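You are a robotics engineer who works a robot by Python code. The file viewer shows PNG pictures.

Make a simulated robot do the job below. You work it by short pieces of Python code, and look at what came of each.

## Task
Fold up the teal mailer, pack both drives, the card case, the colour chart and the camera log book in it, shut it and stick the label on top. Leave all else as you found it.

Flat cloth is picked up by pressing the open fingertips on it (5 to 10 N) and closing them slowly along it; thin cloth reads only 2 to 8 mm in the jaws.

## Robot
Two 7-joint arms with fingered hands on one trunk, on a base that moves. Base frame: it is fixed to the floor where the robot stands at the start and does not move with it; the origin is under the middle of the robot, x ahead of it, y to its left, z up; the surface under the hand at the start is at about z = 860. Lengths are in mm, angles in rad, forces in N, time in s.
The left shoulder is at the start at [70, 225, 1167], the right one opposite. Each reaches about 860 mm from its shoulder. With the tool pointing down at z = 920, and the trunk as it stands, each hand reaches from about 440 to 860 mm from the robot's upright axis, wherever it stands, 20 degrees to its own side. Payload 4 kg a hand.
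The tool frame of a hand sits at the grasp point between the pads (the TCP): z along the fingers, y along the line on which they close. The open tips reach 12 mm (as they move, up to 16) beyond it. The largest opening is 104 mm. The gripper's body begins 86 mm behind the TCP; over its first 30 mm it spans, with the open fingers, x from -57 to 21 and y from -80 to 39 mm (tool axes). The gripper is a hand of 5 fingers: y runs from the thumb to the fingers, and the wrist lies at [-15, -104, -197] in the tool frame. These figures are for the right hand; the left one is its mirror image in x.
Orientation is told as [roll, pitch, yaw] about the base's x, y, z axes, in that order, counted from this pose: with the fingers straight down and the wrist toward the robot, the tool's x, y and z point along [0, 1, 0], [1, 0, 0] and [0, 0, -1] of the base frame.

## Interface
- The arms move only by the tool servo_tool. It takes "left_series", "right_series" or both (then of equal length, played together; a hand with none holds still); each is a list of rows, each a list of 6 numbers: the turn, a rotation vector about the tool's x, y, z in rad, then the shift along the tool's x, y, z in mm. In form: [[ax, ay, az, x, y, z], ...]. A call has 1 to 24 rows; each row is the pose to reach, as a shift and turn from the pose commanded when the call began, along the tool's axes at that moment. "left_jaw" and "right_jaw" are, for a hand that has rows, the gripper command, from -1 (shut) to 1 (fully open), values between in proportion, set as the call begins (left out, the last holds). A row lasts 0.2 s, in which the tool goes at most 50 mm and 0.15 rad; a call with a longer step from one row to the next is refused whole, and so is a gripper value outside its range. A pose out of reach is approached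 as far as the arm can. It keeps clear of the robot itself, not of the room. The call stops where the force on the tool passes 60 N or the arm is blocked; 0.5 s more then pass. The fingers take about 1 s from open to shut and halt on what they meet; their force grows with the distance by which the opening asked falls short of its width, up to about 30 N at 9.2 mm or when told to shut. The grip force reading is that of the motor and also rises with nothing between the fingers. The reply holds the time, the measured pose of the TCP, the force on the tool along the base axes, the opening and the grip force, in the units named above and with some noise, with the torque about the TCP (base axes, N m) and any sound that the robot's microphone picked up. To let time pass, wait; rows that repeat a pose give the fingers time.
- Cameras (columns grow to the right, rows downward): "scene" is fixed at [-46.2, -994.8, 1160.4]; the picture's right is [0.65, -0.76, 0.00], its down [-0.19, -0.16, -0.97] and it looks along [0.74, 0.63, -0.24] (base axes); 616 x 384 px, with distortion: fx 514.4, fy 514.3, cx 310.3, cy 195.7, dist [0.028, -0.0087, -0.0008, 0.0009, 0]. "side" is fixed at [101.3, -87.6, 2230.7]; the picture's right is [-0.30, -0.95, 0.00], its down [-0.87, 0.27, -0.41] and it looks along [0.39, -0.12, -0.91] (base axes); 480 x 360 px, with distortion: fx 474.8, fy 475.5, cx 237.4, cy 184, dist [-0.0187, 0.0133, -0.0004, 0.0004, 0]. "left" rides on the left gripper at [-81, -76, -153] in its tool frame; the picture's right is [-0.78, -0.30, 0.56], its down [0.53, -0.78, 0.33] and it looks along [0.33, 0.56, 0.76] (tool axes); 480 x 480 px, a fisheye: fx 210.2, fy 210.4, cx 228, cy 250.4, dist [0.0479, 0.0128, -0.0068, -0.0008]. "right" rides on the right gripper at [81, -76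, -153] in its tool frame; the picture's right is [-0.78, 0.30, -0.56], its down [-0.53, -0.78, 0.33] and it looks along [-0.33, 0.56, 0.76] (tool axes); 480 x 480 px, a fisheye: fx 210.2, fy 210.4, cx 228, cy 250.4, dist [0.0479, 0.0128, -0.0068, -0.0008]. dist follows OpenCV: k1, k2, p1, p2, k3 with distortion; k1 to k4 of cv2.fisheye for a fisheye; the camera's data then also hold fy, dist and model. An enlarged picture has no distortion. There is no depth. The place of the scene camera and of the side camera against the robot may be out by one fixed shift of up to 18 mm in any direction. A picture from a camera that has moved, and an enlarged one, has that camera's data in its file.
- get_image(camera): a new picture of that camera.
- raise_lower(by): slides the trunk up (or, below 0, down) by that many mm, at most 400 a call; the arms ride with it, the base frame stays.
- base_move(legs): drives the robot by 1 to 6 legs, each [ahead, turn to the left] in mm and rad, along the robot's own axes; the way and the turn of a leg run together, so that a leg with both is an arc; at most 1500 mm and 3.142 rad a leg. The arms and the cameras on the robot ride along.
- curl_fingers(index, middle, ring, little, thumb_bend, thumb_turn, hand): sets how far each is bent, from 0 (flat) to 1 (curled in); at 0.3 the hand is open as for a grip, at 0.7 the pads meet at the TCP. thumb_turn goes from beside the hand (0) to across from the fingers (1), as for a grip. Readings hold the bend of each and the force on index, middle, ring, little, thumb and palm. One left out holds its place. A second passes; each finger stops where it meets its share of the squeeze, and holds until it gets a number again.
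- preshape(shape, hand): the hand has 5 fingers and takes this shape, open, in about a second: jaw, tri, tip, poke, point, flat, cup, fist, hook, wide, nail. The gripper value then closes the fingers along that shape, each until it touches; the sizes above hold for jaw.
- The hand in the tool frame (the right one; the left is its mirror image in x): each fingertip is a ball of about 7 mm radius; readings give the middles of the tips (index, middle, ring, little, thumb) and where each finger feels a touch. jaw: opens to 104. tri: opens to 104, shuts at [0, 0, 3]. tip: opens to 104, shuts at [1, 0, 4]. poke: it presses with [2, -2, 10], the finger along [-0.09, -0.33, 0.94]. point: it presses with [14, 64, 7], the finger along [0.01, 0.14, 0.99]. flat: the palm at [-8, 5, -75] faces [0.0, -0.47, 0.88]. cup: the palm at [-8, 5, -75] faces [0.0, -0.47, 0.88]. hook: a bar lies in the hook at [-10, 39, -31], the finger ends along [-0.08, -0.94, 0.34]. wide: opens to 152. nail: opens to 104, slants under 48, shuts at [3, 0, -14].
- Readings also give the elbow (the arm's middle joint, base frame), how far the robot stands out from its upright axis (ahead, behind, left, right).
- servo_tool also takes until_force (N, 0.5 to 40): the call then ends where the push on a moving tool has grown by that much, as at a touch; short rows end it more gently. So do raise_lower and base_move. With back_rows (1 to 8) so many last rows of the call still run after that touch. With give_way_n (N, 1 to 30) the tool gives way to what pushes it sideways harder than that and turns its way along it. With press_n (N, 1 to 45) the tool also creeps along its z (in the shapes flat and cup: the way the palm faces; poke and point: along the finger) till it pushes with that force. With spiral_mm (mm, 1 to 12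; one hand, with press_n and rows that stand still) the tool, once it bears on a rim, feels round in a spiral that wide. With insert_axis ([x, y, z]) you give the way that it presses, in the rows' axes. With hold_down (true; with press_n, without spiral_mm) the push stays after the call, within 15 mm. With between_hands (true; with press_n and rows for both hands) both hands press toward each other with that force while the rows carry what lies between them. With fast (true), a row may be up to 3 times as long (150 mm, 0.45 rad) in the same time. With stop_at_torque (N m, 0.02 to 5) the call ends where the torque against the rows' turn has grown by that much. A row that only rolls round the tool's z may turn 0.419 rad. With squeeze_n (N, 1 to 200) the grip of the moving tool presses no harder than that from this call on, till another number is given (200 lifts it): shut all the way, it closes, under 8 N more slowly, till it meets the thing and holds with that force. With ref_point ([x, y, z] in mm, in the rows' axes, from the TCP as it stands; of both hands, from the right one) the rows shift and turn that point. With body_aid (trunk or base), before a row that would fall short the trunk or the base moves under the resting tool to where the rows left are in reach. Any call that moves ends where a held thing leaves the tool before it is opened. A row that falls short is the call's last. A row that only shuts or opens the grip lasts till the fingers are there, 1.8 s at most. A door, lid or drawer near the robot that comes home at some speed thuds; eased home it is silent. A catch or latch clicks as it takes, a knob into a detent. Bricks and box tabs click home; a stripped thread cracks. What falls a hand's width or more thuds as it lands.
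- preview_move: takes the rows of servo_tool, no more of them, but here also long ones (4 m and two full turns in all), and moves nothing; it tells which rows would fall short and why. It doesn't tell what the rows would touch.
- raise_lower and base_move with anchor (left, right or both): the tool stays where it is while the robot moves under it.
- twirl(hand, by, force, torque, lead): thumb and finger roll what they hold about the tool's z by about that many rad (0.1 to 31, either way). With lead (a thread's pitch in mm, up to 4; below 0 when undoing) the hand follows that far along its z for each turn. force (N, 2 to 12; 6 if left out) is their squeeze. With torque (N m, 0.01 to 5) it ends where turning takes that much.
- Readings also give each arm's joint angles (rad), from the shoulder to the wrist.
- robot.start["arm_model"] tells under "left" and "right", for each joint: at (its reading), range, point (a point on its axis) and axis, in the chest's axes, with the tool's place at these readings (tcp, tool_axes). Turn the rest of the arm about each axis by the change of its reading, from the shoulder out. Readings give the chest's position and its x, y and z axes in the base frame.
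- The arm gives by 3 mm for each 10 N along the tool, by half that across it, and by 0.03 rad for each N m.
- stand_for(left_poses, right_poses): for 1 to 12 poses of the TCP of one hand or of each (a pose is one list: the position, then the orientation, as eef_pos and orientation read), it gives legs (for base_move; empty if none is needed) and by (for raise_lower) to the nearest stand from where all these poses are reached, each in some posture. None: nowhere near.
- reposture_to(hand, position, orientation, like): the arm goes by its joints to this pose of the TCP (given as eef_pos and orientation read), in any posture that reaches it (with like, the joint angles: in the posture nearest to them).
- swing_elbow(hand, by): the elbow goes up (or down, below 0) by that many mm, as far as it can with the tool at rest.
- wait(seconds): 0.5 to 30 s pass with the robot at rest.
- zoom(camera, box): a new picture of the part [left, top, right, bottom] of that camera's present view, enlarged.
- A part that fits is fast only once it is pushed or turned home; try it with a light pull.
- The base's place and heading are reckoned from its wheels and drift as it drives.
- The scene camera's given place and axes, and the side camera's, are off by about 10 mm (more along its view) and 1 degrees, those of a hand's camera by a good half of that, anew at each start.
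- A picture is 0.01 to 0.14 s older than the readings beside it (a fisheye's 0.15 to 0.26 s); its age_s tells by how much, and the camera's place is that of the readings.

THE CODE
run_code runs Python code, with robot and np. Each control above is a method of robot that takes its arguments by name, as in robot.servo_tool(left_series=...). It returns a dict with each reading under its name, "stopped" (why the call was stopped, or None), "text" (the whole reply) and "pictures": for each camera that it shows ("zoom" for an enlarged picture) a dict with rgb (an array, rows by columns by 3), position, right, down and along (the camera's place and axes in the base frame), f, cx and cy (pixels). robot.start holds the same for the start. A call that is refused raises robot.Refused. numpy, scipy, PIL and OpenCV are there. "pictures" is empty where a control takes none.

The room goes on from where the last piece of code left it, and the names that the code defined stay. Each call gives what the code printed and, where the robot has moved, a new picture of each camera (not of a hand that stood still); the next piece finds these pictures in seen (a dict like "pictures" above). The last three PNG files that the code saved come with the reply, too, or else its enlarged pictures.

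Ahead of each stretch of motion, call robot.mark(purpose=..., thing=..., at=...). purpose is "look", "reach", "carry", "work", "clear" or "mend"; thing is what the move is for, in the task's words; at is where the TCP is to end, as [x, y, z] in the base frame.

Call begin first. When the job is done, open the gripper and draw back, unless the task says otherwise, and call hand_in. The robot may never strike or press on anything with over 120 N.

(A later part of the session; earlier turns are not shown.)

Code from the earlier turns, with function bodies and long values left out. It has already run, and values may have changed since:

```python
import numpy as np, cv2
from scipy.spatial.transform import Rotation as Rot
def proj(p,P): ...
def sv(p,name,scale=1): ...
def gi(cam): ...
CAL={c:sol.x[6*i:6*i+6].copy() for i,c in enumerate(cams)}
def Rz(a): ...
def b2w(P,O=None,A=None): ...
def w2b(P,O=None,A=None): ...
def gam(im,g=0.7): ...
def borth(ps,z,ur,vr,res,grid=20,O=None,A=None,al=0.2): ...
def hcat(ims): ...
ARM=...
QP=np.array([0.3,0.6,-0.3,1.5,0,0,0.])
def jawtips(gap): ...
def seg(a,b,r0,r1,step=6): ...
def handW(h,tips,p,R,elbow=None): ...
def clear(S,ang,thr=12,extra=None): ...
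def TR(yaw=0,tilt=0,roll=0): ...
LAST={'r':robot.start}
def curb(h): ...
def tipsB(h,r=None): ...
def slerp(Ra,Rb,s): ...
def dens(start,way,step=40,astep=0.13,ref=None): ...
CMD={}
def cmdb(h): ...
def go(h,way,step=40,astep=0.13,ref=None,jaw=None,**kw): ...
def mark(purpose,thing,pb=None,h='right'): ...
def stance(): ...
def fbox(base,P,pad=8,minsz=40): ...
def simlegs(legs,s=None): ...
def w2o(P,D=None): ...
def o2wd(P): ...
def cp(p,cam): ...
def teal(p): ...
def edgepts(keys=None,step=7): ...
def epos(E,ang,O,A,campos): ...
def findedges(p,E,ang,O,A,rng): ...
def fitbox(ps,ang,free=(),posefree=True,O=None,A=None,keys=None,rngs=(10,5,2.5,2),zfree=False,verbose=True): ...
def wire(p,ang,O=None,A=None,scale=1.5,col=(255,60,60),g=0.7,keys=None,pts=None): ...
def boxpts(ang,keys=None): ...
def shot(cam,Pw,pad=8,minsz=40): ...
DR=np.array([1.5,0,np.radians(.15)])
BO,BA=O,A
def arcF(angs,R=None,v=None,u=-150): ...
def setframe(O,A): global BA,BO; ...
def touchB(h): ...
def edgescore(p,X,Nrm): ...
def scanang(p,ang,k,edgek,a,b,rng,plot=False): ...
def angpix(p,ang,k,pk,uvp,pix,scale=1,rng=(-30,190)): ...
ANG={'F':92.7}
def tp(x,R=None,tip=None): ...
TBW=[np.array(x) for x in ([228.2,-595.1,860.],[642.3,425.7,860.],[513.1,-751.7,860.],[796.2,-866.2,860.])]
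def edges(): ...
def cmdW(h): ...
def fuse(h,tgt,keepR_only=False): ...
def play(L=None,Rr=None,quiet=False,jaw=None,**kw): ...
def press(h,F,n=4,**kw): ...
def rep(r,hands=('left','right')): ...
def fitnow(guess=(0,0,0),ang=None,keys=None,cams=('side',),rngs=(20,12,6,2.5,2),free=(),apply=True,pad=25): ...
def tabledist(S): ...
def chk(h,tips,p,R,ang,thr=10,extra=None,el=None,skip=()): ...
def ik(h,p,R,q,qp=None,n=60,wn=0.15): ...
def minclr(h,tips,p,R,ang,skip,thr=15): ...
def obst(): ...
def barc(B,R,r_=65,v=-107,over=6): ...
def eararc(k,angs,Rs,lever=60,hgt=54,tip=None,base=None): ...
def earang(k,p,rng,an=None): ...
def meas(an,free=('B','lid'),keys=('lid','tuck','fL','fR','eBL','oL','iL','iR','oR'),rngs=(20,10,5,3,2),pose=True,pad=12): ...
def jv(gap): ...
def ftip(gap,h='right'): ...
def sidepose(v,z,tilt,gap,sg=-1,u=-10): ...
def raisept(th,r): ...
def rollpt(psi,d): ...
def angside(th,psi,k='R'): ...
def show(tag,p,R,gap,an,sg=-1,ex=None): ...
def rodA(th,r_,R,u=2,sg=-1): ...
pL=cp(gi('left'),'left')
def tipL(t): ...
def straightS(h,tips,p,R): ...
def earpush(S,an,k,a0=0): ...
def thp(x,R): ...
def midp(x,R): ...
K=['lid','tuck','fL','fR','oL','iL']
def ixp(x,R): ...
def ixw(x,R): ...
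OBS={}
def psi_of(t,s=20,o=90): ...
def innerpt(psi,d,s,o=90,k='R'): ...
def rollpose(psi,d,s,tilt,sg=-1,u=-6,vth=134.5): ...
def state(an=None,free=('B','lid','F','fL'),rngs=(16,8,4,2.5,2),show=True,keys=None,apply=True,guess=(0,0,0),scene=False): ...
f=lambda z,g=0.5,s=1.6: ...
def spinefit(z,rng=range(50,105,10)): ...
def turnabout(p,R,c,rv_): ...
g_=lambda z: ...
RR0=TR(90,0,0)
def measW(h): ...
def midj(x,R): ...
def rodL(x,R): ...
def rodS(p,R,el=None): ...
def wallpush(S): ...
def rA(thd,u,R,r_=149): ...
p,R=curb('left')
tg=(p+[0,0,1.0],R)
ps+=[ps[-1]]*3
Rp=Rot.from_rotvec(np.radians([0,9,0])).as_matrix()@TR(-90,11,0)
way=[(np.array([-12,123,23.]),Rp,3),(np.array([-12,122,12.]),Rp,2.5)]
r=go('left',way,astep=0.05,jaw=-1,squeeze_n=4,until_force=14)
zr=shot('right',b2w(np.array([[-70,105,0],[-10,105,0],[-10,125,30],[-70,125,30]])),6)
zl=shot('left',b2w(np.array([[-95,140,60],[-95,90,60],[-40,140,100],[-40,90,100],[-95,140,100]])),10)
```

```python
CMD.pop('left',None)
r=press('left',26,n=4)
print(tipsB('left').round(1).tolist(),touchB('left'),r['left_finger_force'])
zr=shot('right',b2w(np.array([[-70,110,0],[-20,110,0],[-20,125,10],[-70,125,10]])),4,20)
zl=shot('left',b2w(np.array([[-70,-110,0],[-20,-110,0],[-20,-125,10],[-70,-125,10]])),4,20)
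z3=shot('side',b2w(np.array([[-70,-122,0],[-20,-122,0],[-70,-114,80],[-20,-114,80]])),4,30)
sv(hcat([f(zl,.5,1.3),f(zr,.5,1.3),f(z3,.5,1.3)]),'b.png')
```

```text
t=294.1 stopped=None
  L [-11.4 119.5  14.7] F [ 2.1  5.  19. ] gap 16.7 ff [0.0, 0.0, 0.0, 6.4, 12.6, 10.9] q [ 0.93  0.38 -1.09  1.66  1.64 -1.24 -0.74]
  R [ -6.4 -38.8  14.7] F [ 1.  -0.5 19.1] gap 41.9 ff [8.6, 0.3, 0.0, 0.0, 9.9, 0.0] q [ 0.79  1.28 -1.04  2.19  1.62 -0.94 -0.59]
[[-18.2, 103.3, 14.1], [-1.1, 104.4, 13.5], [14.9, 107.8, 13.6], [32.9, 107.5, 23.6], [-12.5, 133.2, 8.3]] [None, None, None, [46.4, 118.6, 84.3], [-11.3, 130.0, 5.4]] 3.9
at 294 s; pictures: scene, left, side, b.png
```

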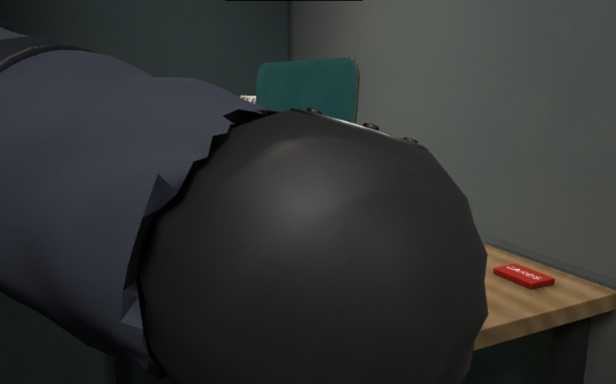

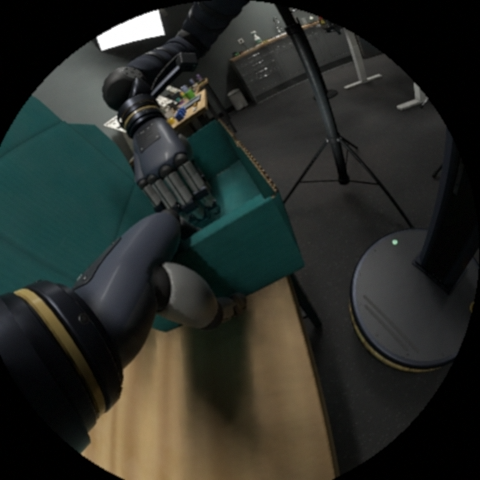

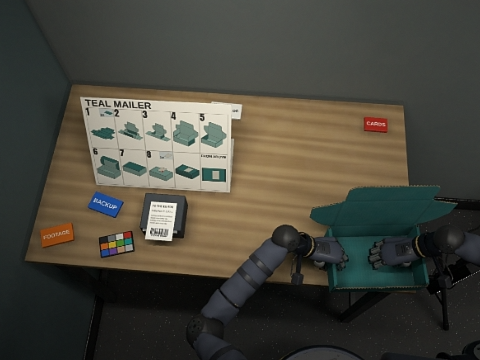

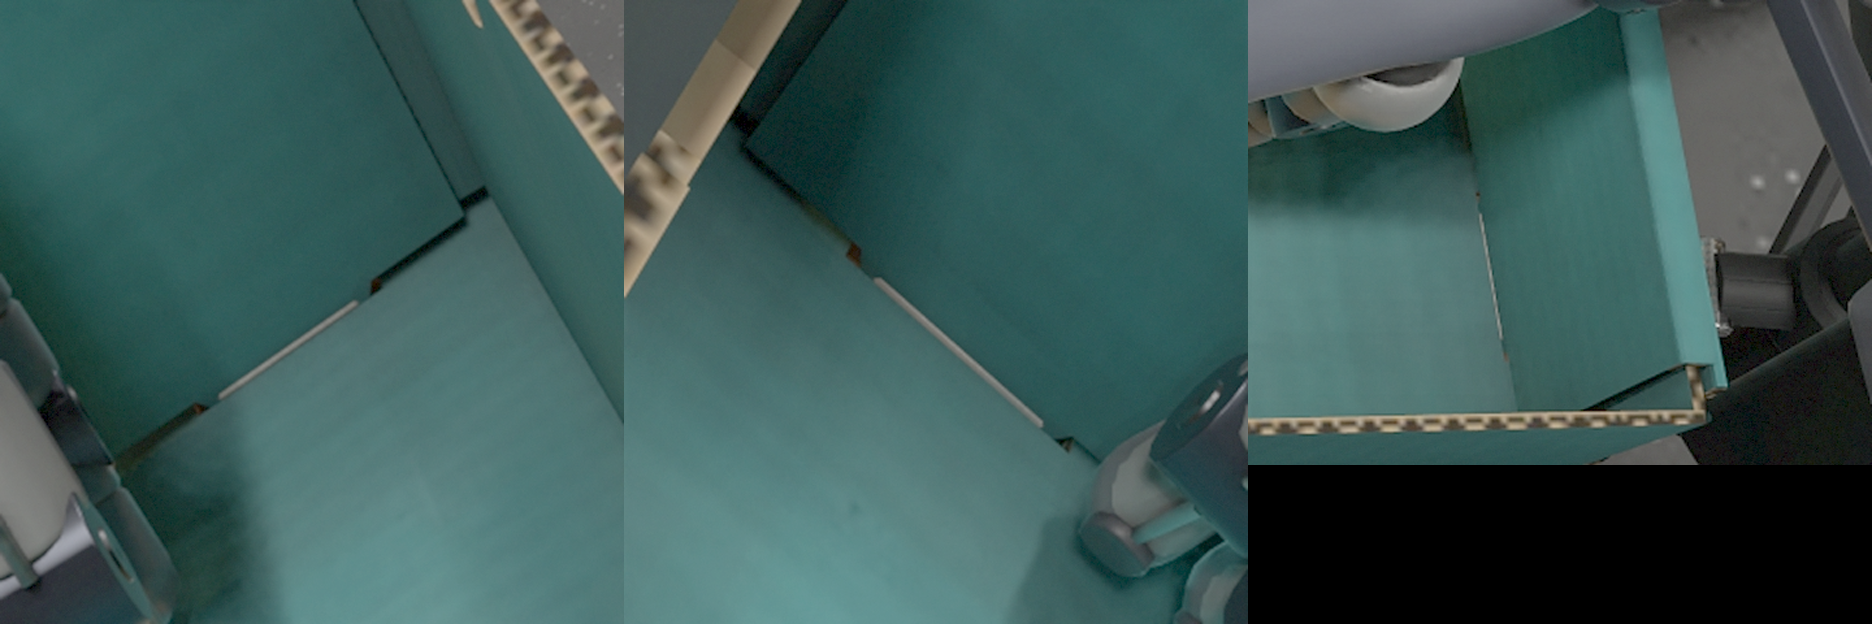

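```python
ANG.update(oL=90,sL=80,iL=100,sR=80,iR=100,eFL=90,eBL=90)
print(TBW, CAL)
a_,b_,c_,d_=[np.array(x,float) for x in TBW]
et=(b_-a_)[:2]; et/=np.linalg.norm(et); es=np.array([et[1],-et[0]]); er=(d_-c_)[:2]; er/=np.linalg.norm(er)
k_=np.linalg.solve(np.c_[et,-er],(c_-a_)[:2]); TO=np.r_[a_[:2]+k_[0]*et,860.]; TA=np.arctan2(es[1],es[0])
print(TO,np.degrees(TA),np.degrees(np.arctan2(er[1],er[0])))
def t2w(P): return w2o(np.asarray(P,float)@Rz(TA).T+TO)
def w2t(P): return (o2wd(P)-TO)@Rz(TA)
def tort(p,z,sr,tr,res,grid=20): return borth([p],z,sr,tr,res,grid,O=w2o(TO),A=TA+DR[2])
IT={'foot':(84,1060,12),'back':(201,933,12),'chart':(72,879,8),'case':(554,78,15),'log':(560,593,9),'label':(137,721,76)}
ims=[]; ZS={}
for k,(s,t,z) in IT.items():
    ZS[k]=shot('side',t2w([[s-65,t-75,z],[s+65,t+75,z],[s-65,t+75,z],[s+65,t-75,z]]),3)
    ims.append(tort(ZS[k],z,(s-75,s+75),(t-80,t+80),0.3))
sv(hcat(ims[:3]),'a.png'); sv(hcat(ims[3:]),'b.png')
print('box',w2t(BO),np.degrees(BA-TA),'robot',w2t([*stance()[:2],0]),np.degrees(stance()[2]-TA))
```

```text
[array([ 228.2, -595.1,  860. ]), array([642.3, 425.7, 860. ]), array([ 513.1, -751.7,  860. ]), array([ 796.2, -866.2,  860. ])] {'side': array([-5.6,  0.3, 11.6, -0. , -0. ,  0. ]), 'scene': array([-2.1,  6.8, 12.1,  0. , -0. , -0. ]), 'right': array([-4.7,  2.9,  8. ,  0. , -0. ,  0. ]), 'left': array([-5.1,  0.3, -3.8, -0. ,  0. ,  0. ])}
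[ 213.8 -630.6  860. ] -22.080536105203954 -22.020905774033192
box [ 76.4 127.7  -0.3] 6.215868888288824 robot [-356.5  153.2 -860. ] 20.247071160785318
at 294 s; pictures: a.png, b.png
```

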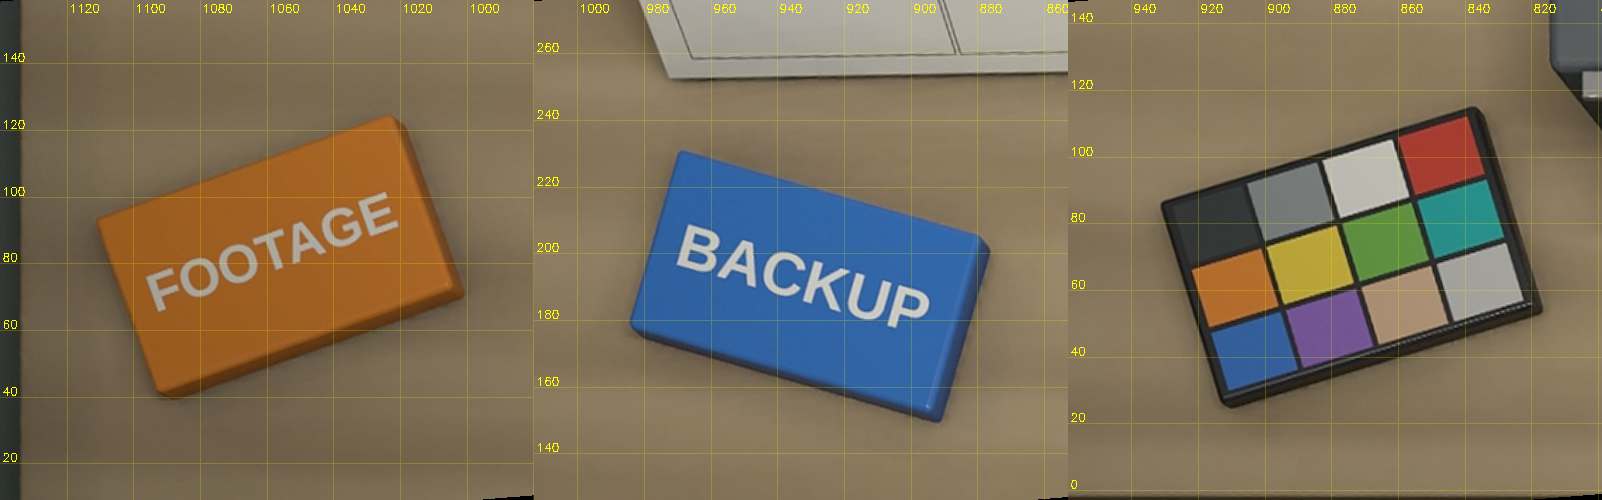

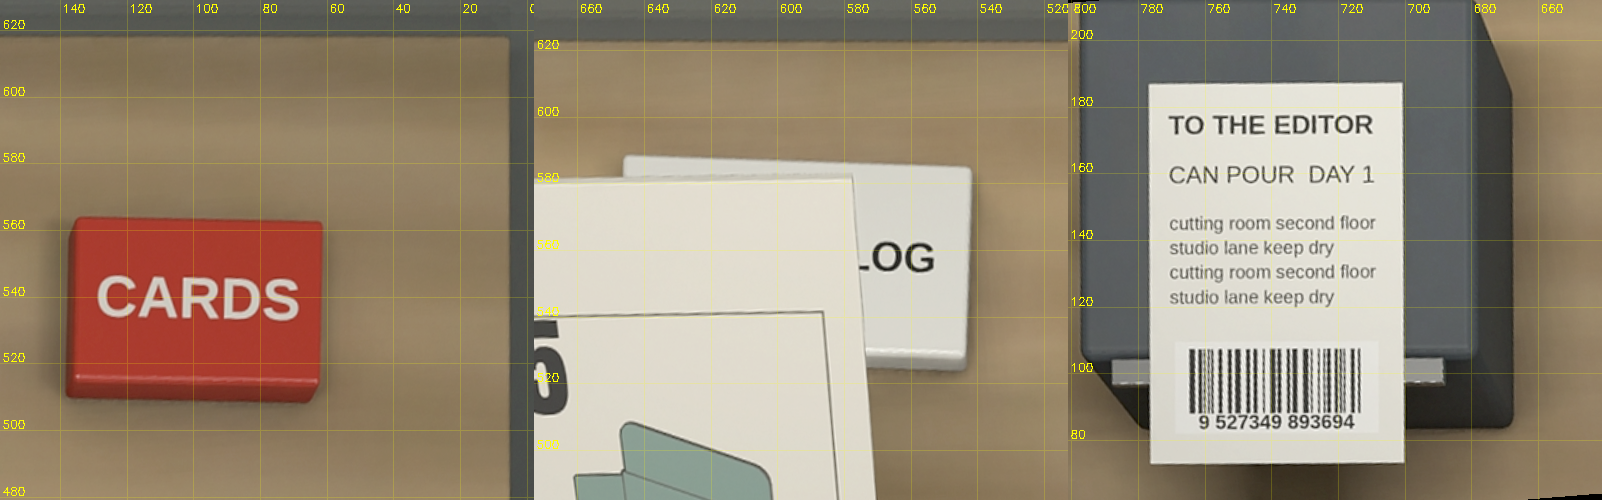

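```python
ITEM={'foot':dict(c=(83.2,1057.4),psi=19.1,L=93.6,W=54.4,H=12),'back':dict(c=(191.7,931.7),psi=-16,L=93.6,W=54.6,H=12),'chart':dict(c=(71.2,874.7),psi=17,L=99,W=61.6,H=8),
      'case':dict(c=(539.2,98.6),psi=-1.2,L=74,W=48,H=12),'log':dict(c=(558.4,594.9),psi=-2,L=104.7,W=56.7,H=8.4)}
P=t2w([[250,550,0],[460,550,0],[414,556,266],[590,650,0],[460,970,0]])
zr=shot('right',P,6); 
def marks(p,Pts,scale=1.6,g=.6):
    im=cv2.resize(gam(p['rgb'],g),None,fx=scale,fy=scale,interpolation=cv2.INTER_CUBIC)
    for X in np.reshape(Pts,(-1,3)):
        q=(proj(p,X)+.5)*scale-.5
        if q[0]>-100: cv2.circle(im,(int(q[0]),int(q[1])),3,(255,0,0),1)
    return im
def itemP(k,z=None):
    d=ITEM[k]; return np.array([[*d['c'],0]])+np.array([[a*d['W']/2,b*d['L']/2,d['H'] if z is None else z] for a,b in((1,1),(1,-1),(-1,-1),(-1,1))])@Rz(np.radians(d['psi'])).T
sv(hcat([marks(zr,P),marks(OBS['log1'],t2w(np.vstack([itemP('log'),itemP('log',0)])))]),'a.png')
sv(hcat([marks(OBS['case1'],t2w(np.vstack([itemP('case'),itemP('case',0)]))),marks(pL,P)]),'b.png')
print(w2t(zr['position']).round(),w2t(OBS['log1']['position']).round())
```

```text
[ -3.   3. 157.] [159. 375. 333.]
at 294 s; pictures: a.png, b.png
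```

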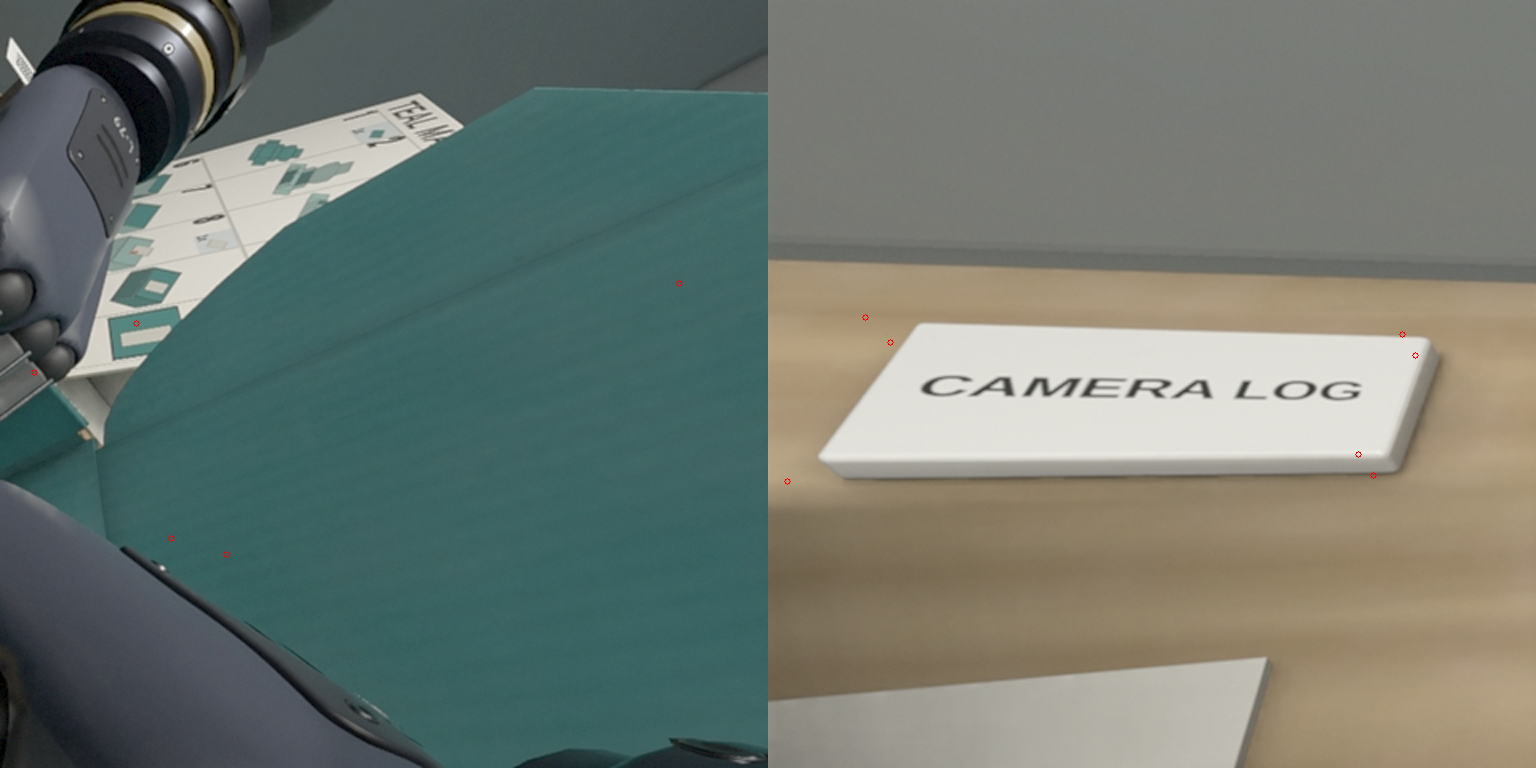

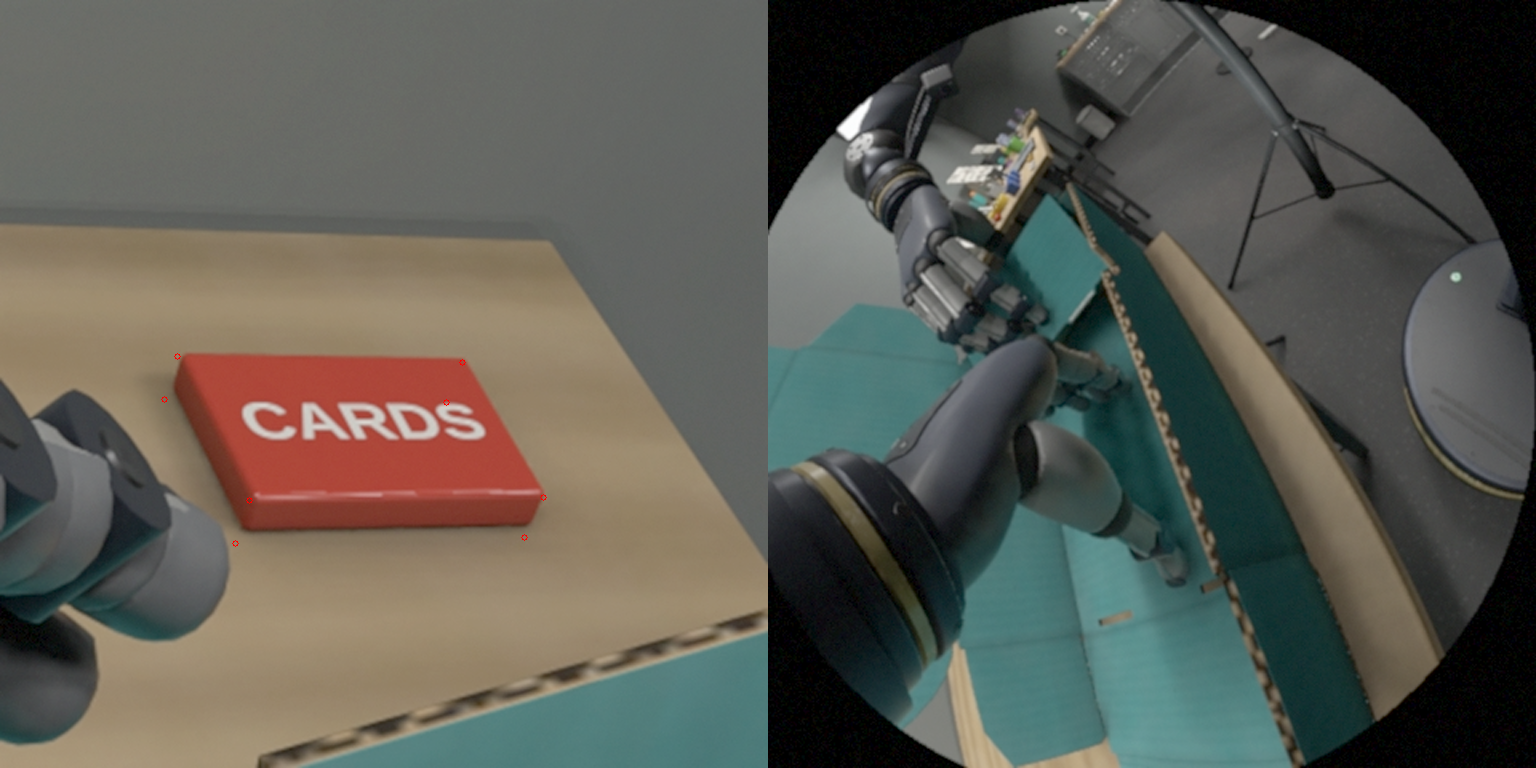

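```python
ITEM['case']['H']=11; ITEM['log']['H']=8
def TB(p,R): return w2b(t2w(p)),Rz(TA+DR[2]-BA)@R
def BT(p,R): return w2t(b2w(p)),Rz(BA-TA-DR[2])@R
def curt(h): return BT(*curb(h))
def stanceT(s=None):
    x,y,h=s or stance(); p=w2t([x,y,860]); return p[0],p[1],np.degrees(h-TA-DR[2])
def legsT(legs,s=None):
    x,y,h=s or stanceT(); h=np.radians(h)
    for d,a in legs:
        a=np.radians(a)
        if abs(a)<1e-6: x+=d*np.cos(h); y+=d*np.sin(h)
        else: x+=d/a*(np.sin(h+a)-np.sin(h)); y-=d/a*(np.cos(h+a)-np.cos(h))
        h+=a
    return x,y,np.degrees(h)
def simT(h,poses,st=None,cz=None,q=None,qp=QP,n=16):
    x,y,hd=st or stanceT(); hd=np.radians(hd); cz=LAST['r']['chest position'][2]-860 if cz is None else cz
    q=np.array(LAST['r'][h+'_joint angles']) if q is None else q; out=[]; c=np.array([x,y,cz])
    for p,R in poses:
        q,e,Pj=ik(h,Rz(hd).T@(p-c),Rz(hd).T@R,q,qp,n=n,wn=0.05); out.append((q,e,Pj@Rz(hd).T+c))
    return out
def quad(a,b,c,d,step=10):
    a,b,c,d=[np.array(x,float) for x in(a,b,c,d)]; n=int(np.linalg.norm(b-a)/step)+2; m=int(np.linalg.norm(d-a)/step)+2
    U,V=np.meshgrid(np.linspace(0,1,n),np.linspace(0,1,m)); U=U.reshape(-1,1);V=V.reshape(-1,1)
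    return a*(1-U)*(1-V)+b*U*(1-V)+c*U*V+d*(1-U)*V
from scipy.spatial import cKDTree
CARD=np.vstack([quad((262,553,3),(254,972,3),(405.6,974.6,266),(414.5,556.2,266),6),quad((262,553,3),(254,972,3),(446,975,3),(455.4,556.6,3),8),quad((350,730,0),(350,800,0),(370,800,180),(370,730,180))])
DISP=np.vstack([quad((104,679,75),(104,797,75),(215,797,75),(215,679,75),6),quad((104,679,0),(104,679,75),(215,679,75),(215,679,0),6),quad((104,797,0),(104,797,75),(215,797,75),(215,797,0),6),quad((104,679,0),(104,797,0),(104,797,75),(104,679,75),6),quad((73,700,76),(73,777,76),(104,777,76),(104,700,76),6)])
KD={'card':cKDTree(CARD),'disp':cKDTree(DISP)}
def armS(h,tips,p,R,Pj):
    S=handW(h,tips,p,R,Pj[3]); S['upper']=seg(Pj[1],Pj[3],60,55,30); return S
def clearT(S,box=None,ang=None,thr=15,skip=()):
    out=[]
    for n,s in S.items():
        for k,kd in KD.items():
            d=(kd.query(s[:,:3])[0]-s[:,3]).min()
            if d<thr: out.append((round(d),n,k))
        for k,d in (('wallB',(635-s[:,0]-s[:,3]).min()),('wallL',(1140-s[:,1]-s[:,3]).min())):
            if d<thr: out.append((round(d),n,k))
    bs,bt,by=box or (*w2t(BO)[:2],np.degrees(BA-TA-DR[2]))
    Sb={n:np.c_[(s[:,:3]-[bs,bt,0])@Rz(np.radians(by)),s[:,3]] for n,s in S.items()}
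    out+=[(round(d),n,k) for d,n,k in clear(Sb,ang or ANG,thr)]
    return sorted(x for x in out if (x[1],x[2]) not in skip and x[2] not in skip)
print(ARM['right']['pt'].round(),stanceT())
G={'log':(np.array([558,572,14.]),TR(-2,0,4)),'logout':(np.array([552,440,40.]),TR(5,0,10)),'case':(np.array([539,108,14.]),TR(-1,0,0))}
for box in ((115,440,3),(110,470,3)):
  pl=(np.array([box[0],box[1]-45,16.]),TR(8,0,0)); plu=(np.array([box[0]-5,box[1]-60,125.]),TR(12,0,0))
  for legs in ([(190,0)],[(190,15)],[(160,25)],[(200,30)],[(120,40)]):
    st=legsT(legs)
    for cz in (303,400):
        o=[]
        for k,tg in (*G.items(),('pl',pl),('plu',plu)):
            q,e,Pj=simT('right',[tg],st,cz,q=np.array([.6,.7,-.5,1.4,.5,-1,0.]),n=60)[0]
            c=clearT(armS('right',jawtips(80),*tg,Pj),box,thr=60,skip=('base','F','B','iR','sR','oR','eFR','eBR') if k=='pl' else ())
            c=[x for x in c if x[1] in('fore','upper','wrist','cam')]
            o.append('%s e%.0f el%.1f w%.1f %s'%(k,e,q[3],q[5],c[0] if c else ''))
        print(box,legs,np.round(st),cz,' | '.join(o))
```

```text
[[  70. -155.    0.]
 [  70. -225.    0.]
 [  80. -279.   82.]
 [ 120. -416.  265.]
 [ 189. -448.  197.]
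 [ 314. -485.   32.]
 [ 347. -485.  -12.]] (np.float64(-356.5088611676496), np.float64(153.21737673399875), np.float64(20.097071160785315))
(115, 440, 3) [(190, 0)] [-178.  219.   20.] 303 log e88 el0.3 w-1.0 (-32, 'fore', 'fR') | logout e0 el0.8 w-1.2 (54, 'fore', 'fR') | case e0 el1.6 w-1.3  | pl e1 el2.1 w-2.0  | plu e0 el2.2 w-1.9 
(115, 440, 3) [(190, 0)] [-178.  219.   20.] 400 log e112 el0.3 w-0.9 (-8, 'fore', 'tuck') | logout e0 el0.6 w-1.0 (45, 'fore', 'fR') | case e0 el1.4 w-1.1  | pl e0 el2.0 w-1.9  | plu e1 el2.2 w-2.0 
(115, 440, 3) [(190, 15)] [-189.  241.   35.] 303 log e6 el0.1 w-1.0 (-42, 'upper', 'tuck') | logout e0 el1.3 w-1.3  | case e0 el1.7 w-1.1  | pl e0 el2.4 w-2.0  | plu e0 el2.5 w-1.9 (52, 'fore', 'tuck')
(115, 440, 3) [(190, 15)] [-189.  241.   35.] 400 log e30 el0.1 w-0.9 (-41, 'upper', 'tuck') | logout e0 el1.1 w-1.1  | case e0 el1.6 w-0.9  | pl e0 el2.2 w-1.9  | plu e0 el2.4 w-2.0 
(115, 440, 3) [(160, 25)] [-223.  239.   45.] 303 log e0 el0.4 w-1.2 (-52, 'upper', 'fR') | logout e0 el1.3 w-1.3  | case e0 el1.7 w-1.4  | pl e0 el2.5 w-2.0  | plu e51 el2.5 w-1.9 (46, 'fore', 'tuck')
(115, 440, 3) [(160, 25)] [-223.  239.   45.] 400 log e16 el0.1 w-0.8 (-51, 'upper', 'tuck') | logout e0 el1.2 w-1.1  | case e0 el1.5 w-0.8  | pl e0 el2.3 w-1.9  | plu e25 el2.5 w-2.0 
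(115, 440, 3) [(200, 30)] [-195.  267.   50.] 303 log e0 el1.0 w-1.4 (-44, 'upper', 'fR') | logout e0 el1.6 w-1.3  | case e0 el1.8 w-1.5  | pl e63 el2.5 w-2.0  | plu e140 el2.5 w-1.9 (22, 'fore', 'tuck')
(115, 440, 3) [(200, 30)] [-195.  267.   50.] 400 log e0 el0.9 w-1.2 (-3, 'upper', 'fR') | logout e0 el1.5 w-1.1  | case e0 el1.7 w-1.2  | pl e0 el2.4 w-1.9  | plu e110 el2.5 w-2.0 
(115, 440, 3) [(120, 40)] [-267.  229.   60.] 303 log e0 el0.6 w-1.2 (-54, 'upper', 'fR') | logout e0 el1.3 w-1.2  | case e0 el1.5 w-1.5  | pl e47 el2.5 w-2.0 (-30, 'fore', 'fR') | plu e128 el2.5 w-2.0 (53, 'fore', 'tuck')
(115, 440, 3) [(120, 40)] [-267.  229.   60.] 400 log e1 el0.1 w-0.8 (-47, 'upper', 'tuck') | logout e0 el1.2 w-1.0  | case e0 el1.4 w-1.1  | pl e18 el2.4 w-2.0  | plu e92 el2.5 w-2.0 (55, 'fore', 'tuck')
(110, 470, 3) [(190, 0)] [-178.  219.   20.] 303 log e88 el0.3 w-1.0 (-23, 'fore', 'fR') | logout e0 el0.8 w-1.2  | case e0 el1.6 w-1.3  | pl e2 el2.0 w-2.0  | plu e0 el2.1 w-1.9 
(110, 470, 3) [(190, 0)] [-178.  219.   20.] 400 log e112 el0.3 w-0.9 (12, 'fore', 'fR') | logout e0 el0.6 w-1.0  | case e0 el1.4 w-1.1  | pl e0 el1.9 w-1.9  | plu e1 el2.1 w-2.0 
(110, 470, 3) [(190, 15)] [-189.  241.   35.] 303 log e6 el0.1 w-1.0 (-25, 'upper', 'fR') | logout e0 el1.3 w-1.3  | case e0 el1.7 w-1.1  | pl e0 el2.3 w-2.0  | plu e0 el2.4 w-1.9 (56, 'fore', 'tuck')
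(110, 470, 3) [(190, 15)] [-189.  241.   35.] 400 log e30 el0.1 w-0.9 (-15, 'fore', 'tuck') | logout e0 el1.1 w-1.1  | case e0 el1.6 w-0.9  | pl e0 el2.1 w-1.9  | plu e0 el2.3 w-2.0 
(110, 470, 3) [(160, 25)] [-223.  239.   45.] 303 log e0 el0.4 w-1.2 (-42, 'upper', 'fR') | logout e0 el1.3 w-1.3  | case e0 el1.7 w-1.4  | pl e0 el2.4 w-2.0  | plu e0 el2.5 w-1.9 (50, 'fore', 'tuck')
(110, 470, 3) [(160, 25)] [-223.  239.   45.] 400 log e16 el0.1 w-0.8 (-35, 'upper', 'tuck') | logout e0 el1.2 w-1.1  | case e0 el1.5 w-0.8  | pl e0 el2.2 w-1.9  | plu e0 el2.4 w-2.0 
(110, 470, 3) [(200, 30)] [-195.  267.   50.] 303 log e0 el1.0 w-1.4 (-15, 'upper', 'fR') | logout e0 el1.6 w-1.3  | case e0 el1.8 w-1.5  | pl e10 el2.5 w-2.0  | plu e84 el2.5 w-1.9 (25, 'fore', 'tuck')
(110, 470, 3) [(200, 30)] [-195.  267.   50.] 400 log e0 el0.9 w-1.2 (8, 'upper', 'fR') | logout e0 el1.5 w-1.1  | case e0 el1.7 w-1.2  | pl e0 el2.3 w-1.9  | plu e56 el2.5 w-2.0 
(110, 470, 3) [(120, 40)] [-267.  229.   60.] 303 log e0 el0.6 w-1.2 (-50, 'upper', 'fR') | logout e0 el1.3 w-1.2  | case e0 el1.5 w-1.5  | pl e98 el2.5 w-2.0 (-23, 'fore', 'fR') | plu e77 el2.5 w-2.0 (51, 'fore', 'tuck')
(110, 470, 3) [(120, 40)] [-267.  229.   60.] 400 log e1 el0.1 w-0.8 (-51, 'upper', 'tuck') | logout e0 el1.2 w-1.0  | case e0 el1.4 w-1.1  | pl e14 el2.3 w-2.0  | plu e46 el2.5 w-2.0 (50, 'fore', 'tuck')
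at 294 s; pictures: none, as the robot has not moved
```

```python
def elbowscan(h,tg,st,cz,box,tips,ang=None,skip=(),q0=None,parts=('fore','upper','wrist','cam')):
    out=[]
    for q1 in (0.3,0.7,1.1,1.5,1.9):
        qp=np.array([0.6,q1,-0.3-0.7*(q1-0.6),1.5,0,0,0.])
        q,e,Pj=simT(h,[tg],st,cz,q=np.array([.6,q1,-.6,1.3,.8,-1,0.]) if q0 is None else q0,qp=qp,n=70)[0]
        c=[x for x in clearT(armS(h,tips,*tg,Pj),box,ang,thr=200,skip=skip) if x[1] in parts]
        out.append((round(e),Pj[3].round().tolist(),q.round(1).tolist(),c[:2]))
    return out
box=(115,470,2)
G['log']=(np.array([558,570,14.]),TR(-2,0,5))
for legs in ([(200,25)],[(220,30)],[(200,35)]):
    st=legsT(legs); print(legs,np.round(st),'leg dist',round(np.hypot(st[0]-44,st[1]-40)))
    for cz in (303,380):
        print(' cz',cz)
        for x in elbowscan('right',G['log'],st,cz,box,jawtips(80))[1:4]: print('    ',x)
# drag reach for the left hand
for roll in (0,10,20):
    tg=(np.array([100,592,35.]),TR(-88,2,roll)); ps=dens(curt('left'),[tg],40,0.1); q,e,Pj=simT('left',ps)[-1]; print(roll,round(e,1),q.round(2),Pj[5].round(),clearT(armS('left',jawtips(10),*tg,Pj),box,skip=('iL','oL','sL','eFL','eBL'),thr=40)[:3])
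# table leg on the floor
zl=shot('left',t2w([[0,-20,-860],[120,120,-860],[0,0,-30],[0,100,-30]]),10)
sv(hcat([marks(zl,t2w([[44,40,-860],[44,40,-30],[0,0,-860]]),g=.45),marks(cp(gi('side'),'side'),t2w([[44,40,-860],[44,40,-430]]),g=.45)]),'a.png')
```

```text
[(200, 25)] [-189.  260.   45.] leg dist 321
 cz 303
     (0, [276.0, 293.0, 151.0], [1.0, 0.3, -0.5, 0.9, 0.1, -1.4, 1.0], [(-35, 'upper', 'fR'), (12, 'fore', 'fR')])
     (0, [295.0, 276.0, 171.0], [1.1, 0.4, -0.7, 0.9, 0.3, -1.4, 1.2], [(-16, 'upper', 'fR'), (25, 'fore', 'card')])
     (0, [308.0, 267.0, 192.0], [1.2, 0.4, -1.0, 0.9, 0.4, -1.3, 1.2], [(-6, 'upper', 'fR'), (25, 'fore', 'card')])
 cz 380
     (0, [261.0, 297.0, 208.0], [1.0, 0.2, -0.5, 0.8, 0.0, -1.2, 1.1], [(-33, 'upper', 'fR'), (-7, 'fore', 'fR')])
     (0, [278.0, 285.0, 225.0], [1.0, 0.3, -0.7, 0.8, 0.2, -1.2, 1.2], [(-10, 'upper', 'fR'), (12, 'fore', 'fR')])
     (0, [291.0, 278.0, 242.0], [1.1, 0.4, -1.0, 0.8, 0.4, -1.2, 1.3], [(10, 'upper', 'fR'), (22, 'fore', 'card')])
[(220, 30)] [-179.  278.   50.] leg dist 326
 cz 303
     (0, [302.0, 282.0, 127.0], [0.9, 0.5, -0.5, 1.2, 0.1, -1.5, 1.1], [(-26, 'upper', 'fR'), (26, 'fore', 'card')])
     (0, [326.0, 263.0, 157.0], [1.0, 0.6, -0.7, 1.2, 0.4, -1.5, 1.2], [(-8, 'upper', 'fR'), (26, 'fore', 'card')])
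     (0, [340.0, 253.0, 184.0], [1.1, 0.7, -1.0, 1.2, 0.5, -1.4, 1.3], [(1, 'upper', 'fR'), (26, 'fore', 'card')])
 cz 380
     (0, [285.0, 281.0, 181.0], [0.8, 0.4, -0.5, 1.1, 0.1, -1.3, 1.1], [(-27, 'upper', 'fR'), (19, 'fore', 'fR')])
     (0, [309.0, 266.0, 207.0], [0.9, 0.5, -0.7, 1.1, 0.3, -1.3, 1.3], [(2, 'upper', 'fR'), (25, 'fore', 'card')])
     (0, [326.0, 259.0, 232.0], [1.0, 0.6, -1.0, 1.1, 0.4, -1.3, 1.4], [(24, 'upper', 'fR'), (25, 'fore', 'card')])
[(200, 35)] [-200.  273.   55.] leg dist 338
 cz 303
     (0, [295.0, 285.0, 133.0], [0.9, 0.6, -0.4, 1.2, 0.2, -1.5, 1.1], [(-34, 'upper', 'fR'), (26, 'fore', 'card')])
     (0, [317.0, 266.0, 164.0], [0.9, 0.7, -0.7, 1.2, 0.4, -1.4, 1.2], [(-17, 'upper', 'fR'), (26, 'fore', 'card')])
     (0, [330.0, 257.0, 190.0], [1.0, 0.8, -0.9, 1.2, 0.5, -1.4, 1.3], [(-6, 'upper', 'fR'), (26, 'fore', 'card')])
 cz 380
     (0, [279.0, 285.0, 187.0], [0.8, 0.5, -0.4, 1.1, 0.1, -1.3, 1.1], [(-34, 'upper', 'fR'), (12, 'fore', 'fR')])
     (0, [302.0, 270.0, 214.0], [0.9, 0.6, -0.7, 1.1, 0.3, -1.3, 1.3], [(-3, 'upper', 'fR'), (24, 'fore', 'card')])
     (0, [316.0, 264.0, 239.0], [1.0, 0.7, -0.9, 1.1, 0.5, -1.2, 1.4], [(20, 'upper', 'fR'), (24, 'fore', 'card')])
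0 0.0 [ 1.2  0.7 -1.   1.   1.8 -1.7 -1.6] [111. 704. 228.] [(22, 'index_tip', 'base'), (22, 'middle_tip', 'base'), (23, 'thumb_tip', 'base')]
10 0.0 [ 1.1  0.8 -0.9  1.2  1.8 -1.6 -1.6] [ 77. 703. 228.] [(21, 'index_tip', 'base'), (23, 'thumb_tip', 'base'), (24, 'middle_tip', 'base')]
20 0.0 [ 1.   0.8 -0.8  1.4  1.8 -1.4 -1.7] [ 44. 701. 222.] [(20, 'index_tip', 'base'), (23, 'thumb_tip', 'base'), (26, 'middle_tip', 'base')]
at 294 s; pictures: a.png
```

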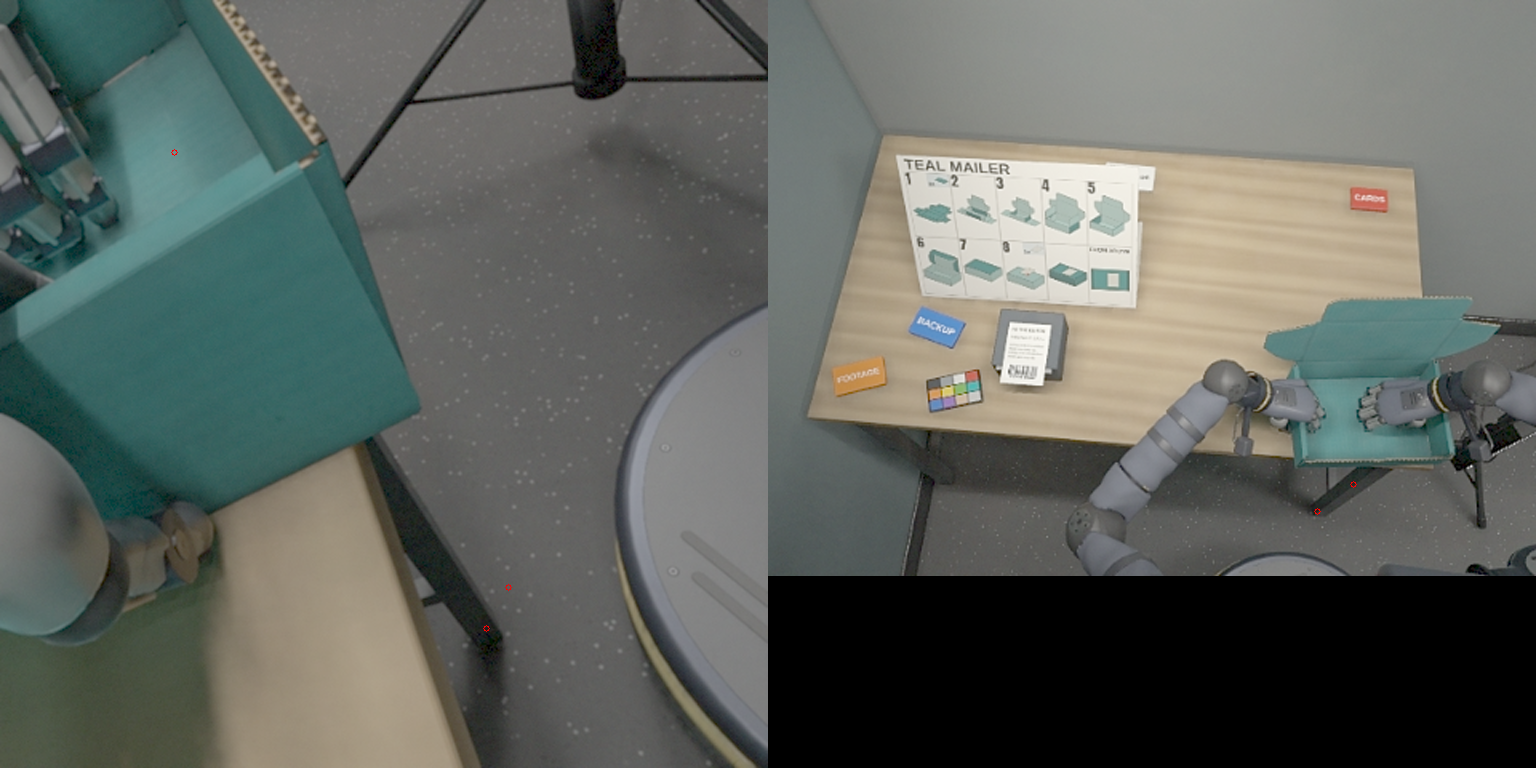

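```python
CMD.clear(); print(cmdb('left')[0],cmdb('right')[0])
RLg=TR(-90,3,8)
psL=dens(cmdb('left'),[(np.array([-11,122.5,24.]),slerp(cmdb('left')[1],RLg,0.3),11),(np.array([-8,123,40.]),RLg,8)],astep=0.08)
psR=dens(cmdb('right'),[(np.array([-7,-41,30.]),RR0,16),(np.array([-12,-45,125.]),RR0,30)])
print(len(psL),len(psR),[chk('left',jawtips(26),p,R,ANG,2)[:2] for p,R in psL])
mark('clear','mailer floor',psR[-1][0],'right')
r=play(psL,psR,jaw={'left':28/76-1})
print(tipsB('left').round(1).tolist())
ps=state({**ANG,'F':84},free=('F','B'),keys=K[:4]+['F','oR','oL','sL','sR'],rngs=(6,4,2.5,2),apply=False)
```

```text
[-12.7 117.1   4.2] [ -6.5 -38.7   4.2]
5 6 [[(-3.3, 'palm', 'iL'), (-3.3, 'palm', 'sL')], [], [], [], []]
t=295.1 stopped=stopped in row 3 (right hand): the held thing left the tool; the commanded pose is now the measured one
  L [ -8.5 120.9  18.4] F [ 0.5 -0.8 -0.8] gap 29.3 ff [0.0, 0.1, 0.1, 0.1, 0.1, 0.0] q [ 0.95  0.39 -1.1   1.7   1.6  -1.24 -0.71]
  R [ -8.  -44.2  25.4] F [-0.3 -0.1  0.3] gap 43.6 ff [0.0, 0.0, 0.0, 0.1, 0.0, 0.0] q [ 0.81  1.3  -1.02  2.2   1.65 -0.97 -0.58]
[[-15.0, 99.6, 18.5], [2.5, 99.4, 17.8], [18.3, 98.9, 19.6], [35.2, 99.4, 29.9], [-9.5, 142.7, 12.0]]
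fit: shift(box) [ 1.6 -2.   0. ] turn 1.19 {'F': (85.0, 34), 'B': (84.6, 0)} n 163 med 0.24
   moved [ 1.6 -2. ] 1.19 deg
at 295 s; pictures: scene, right, left, side, a.png
```

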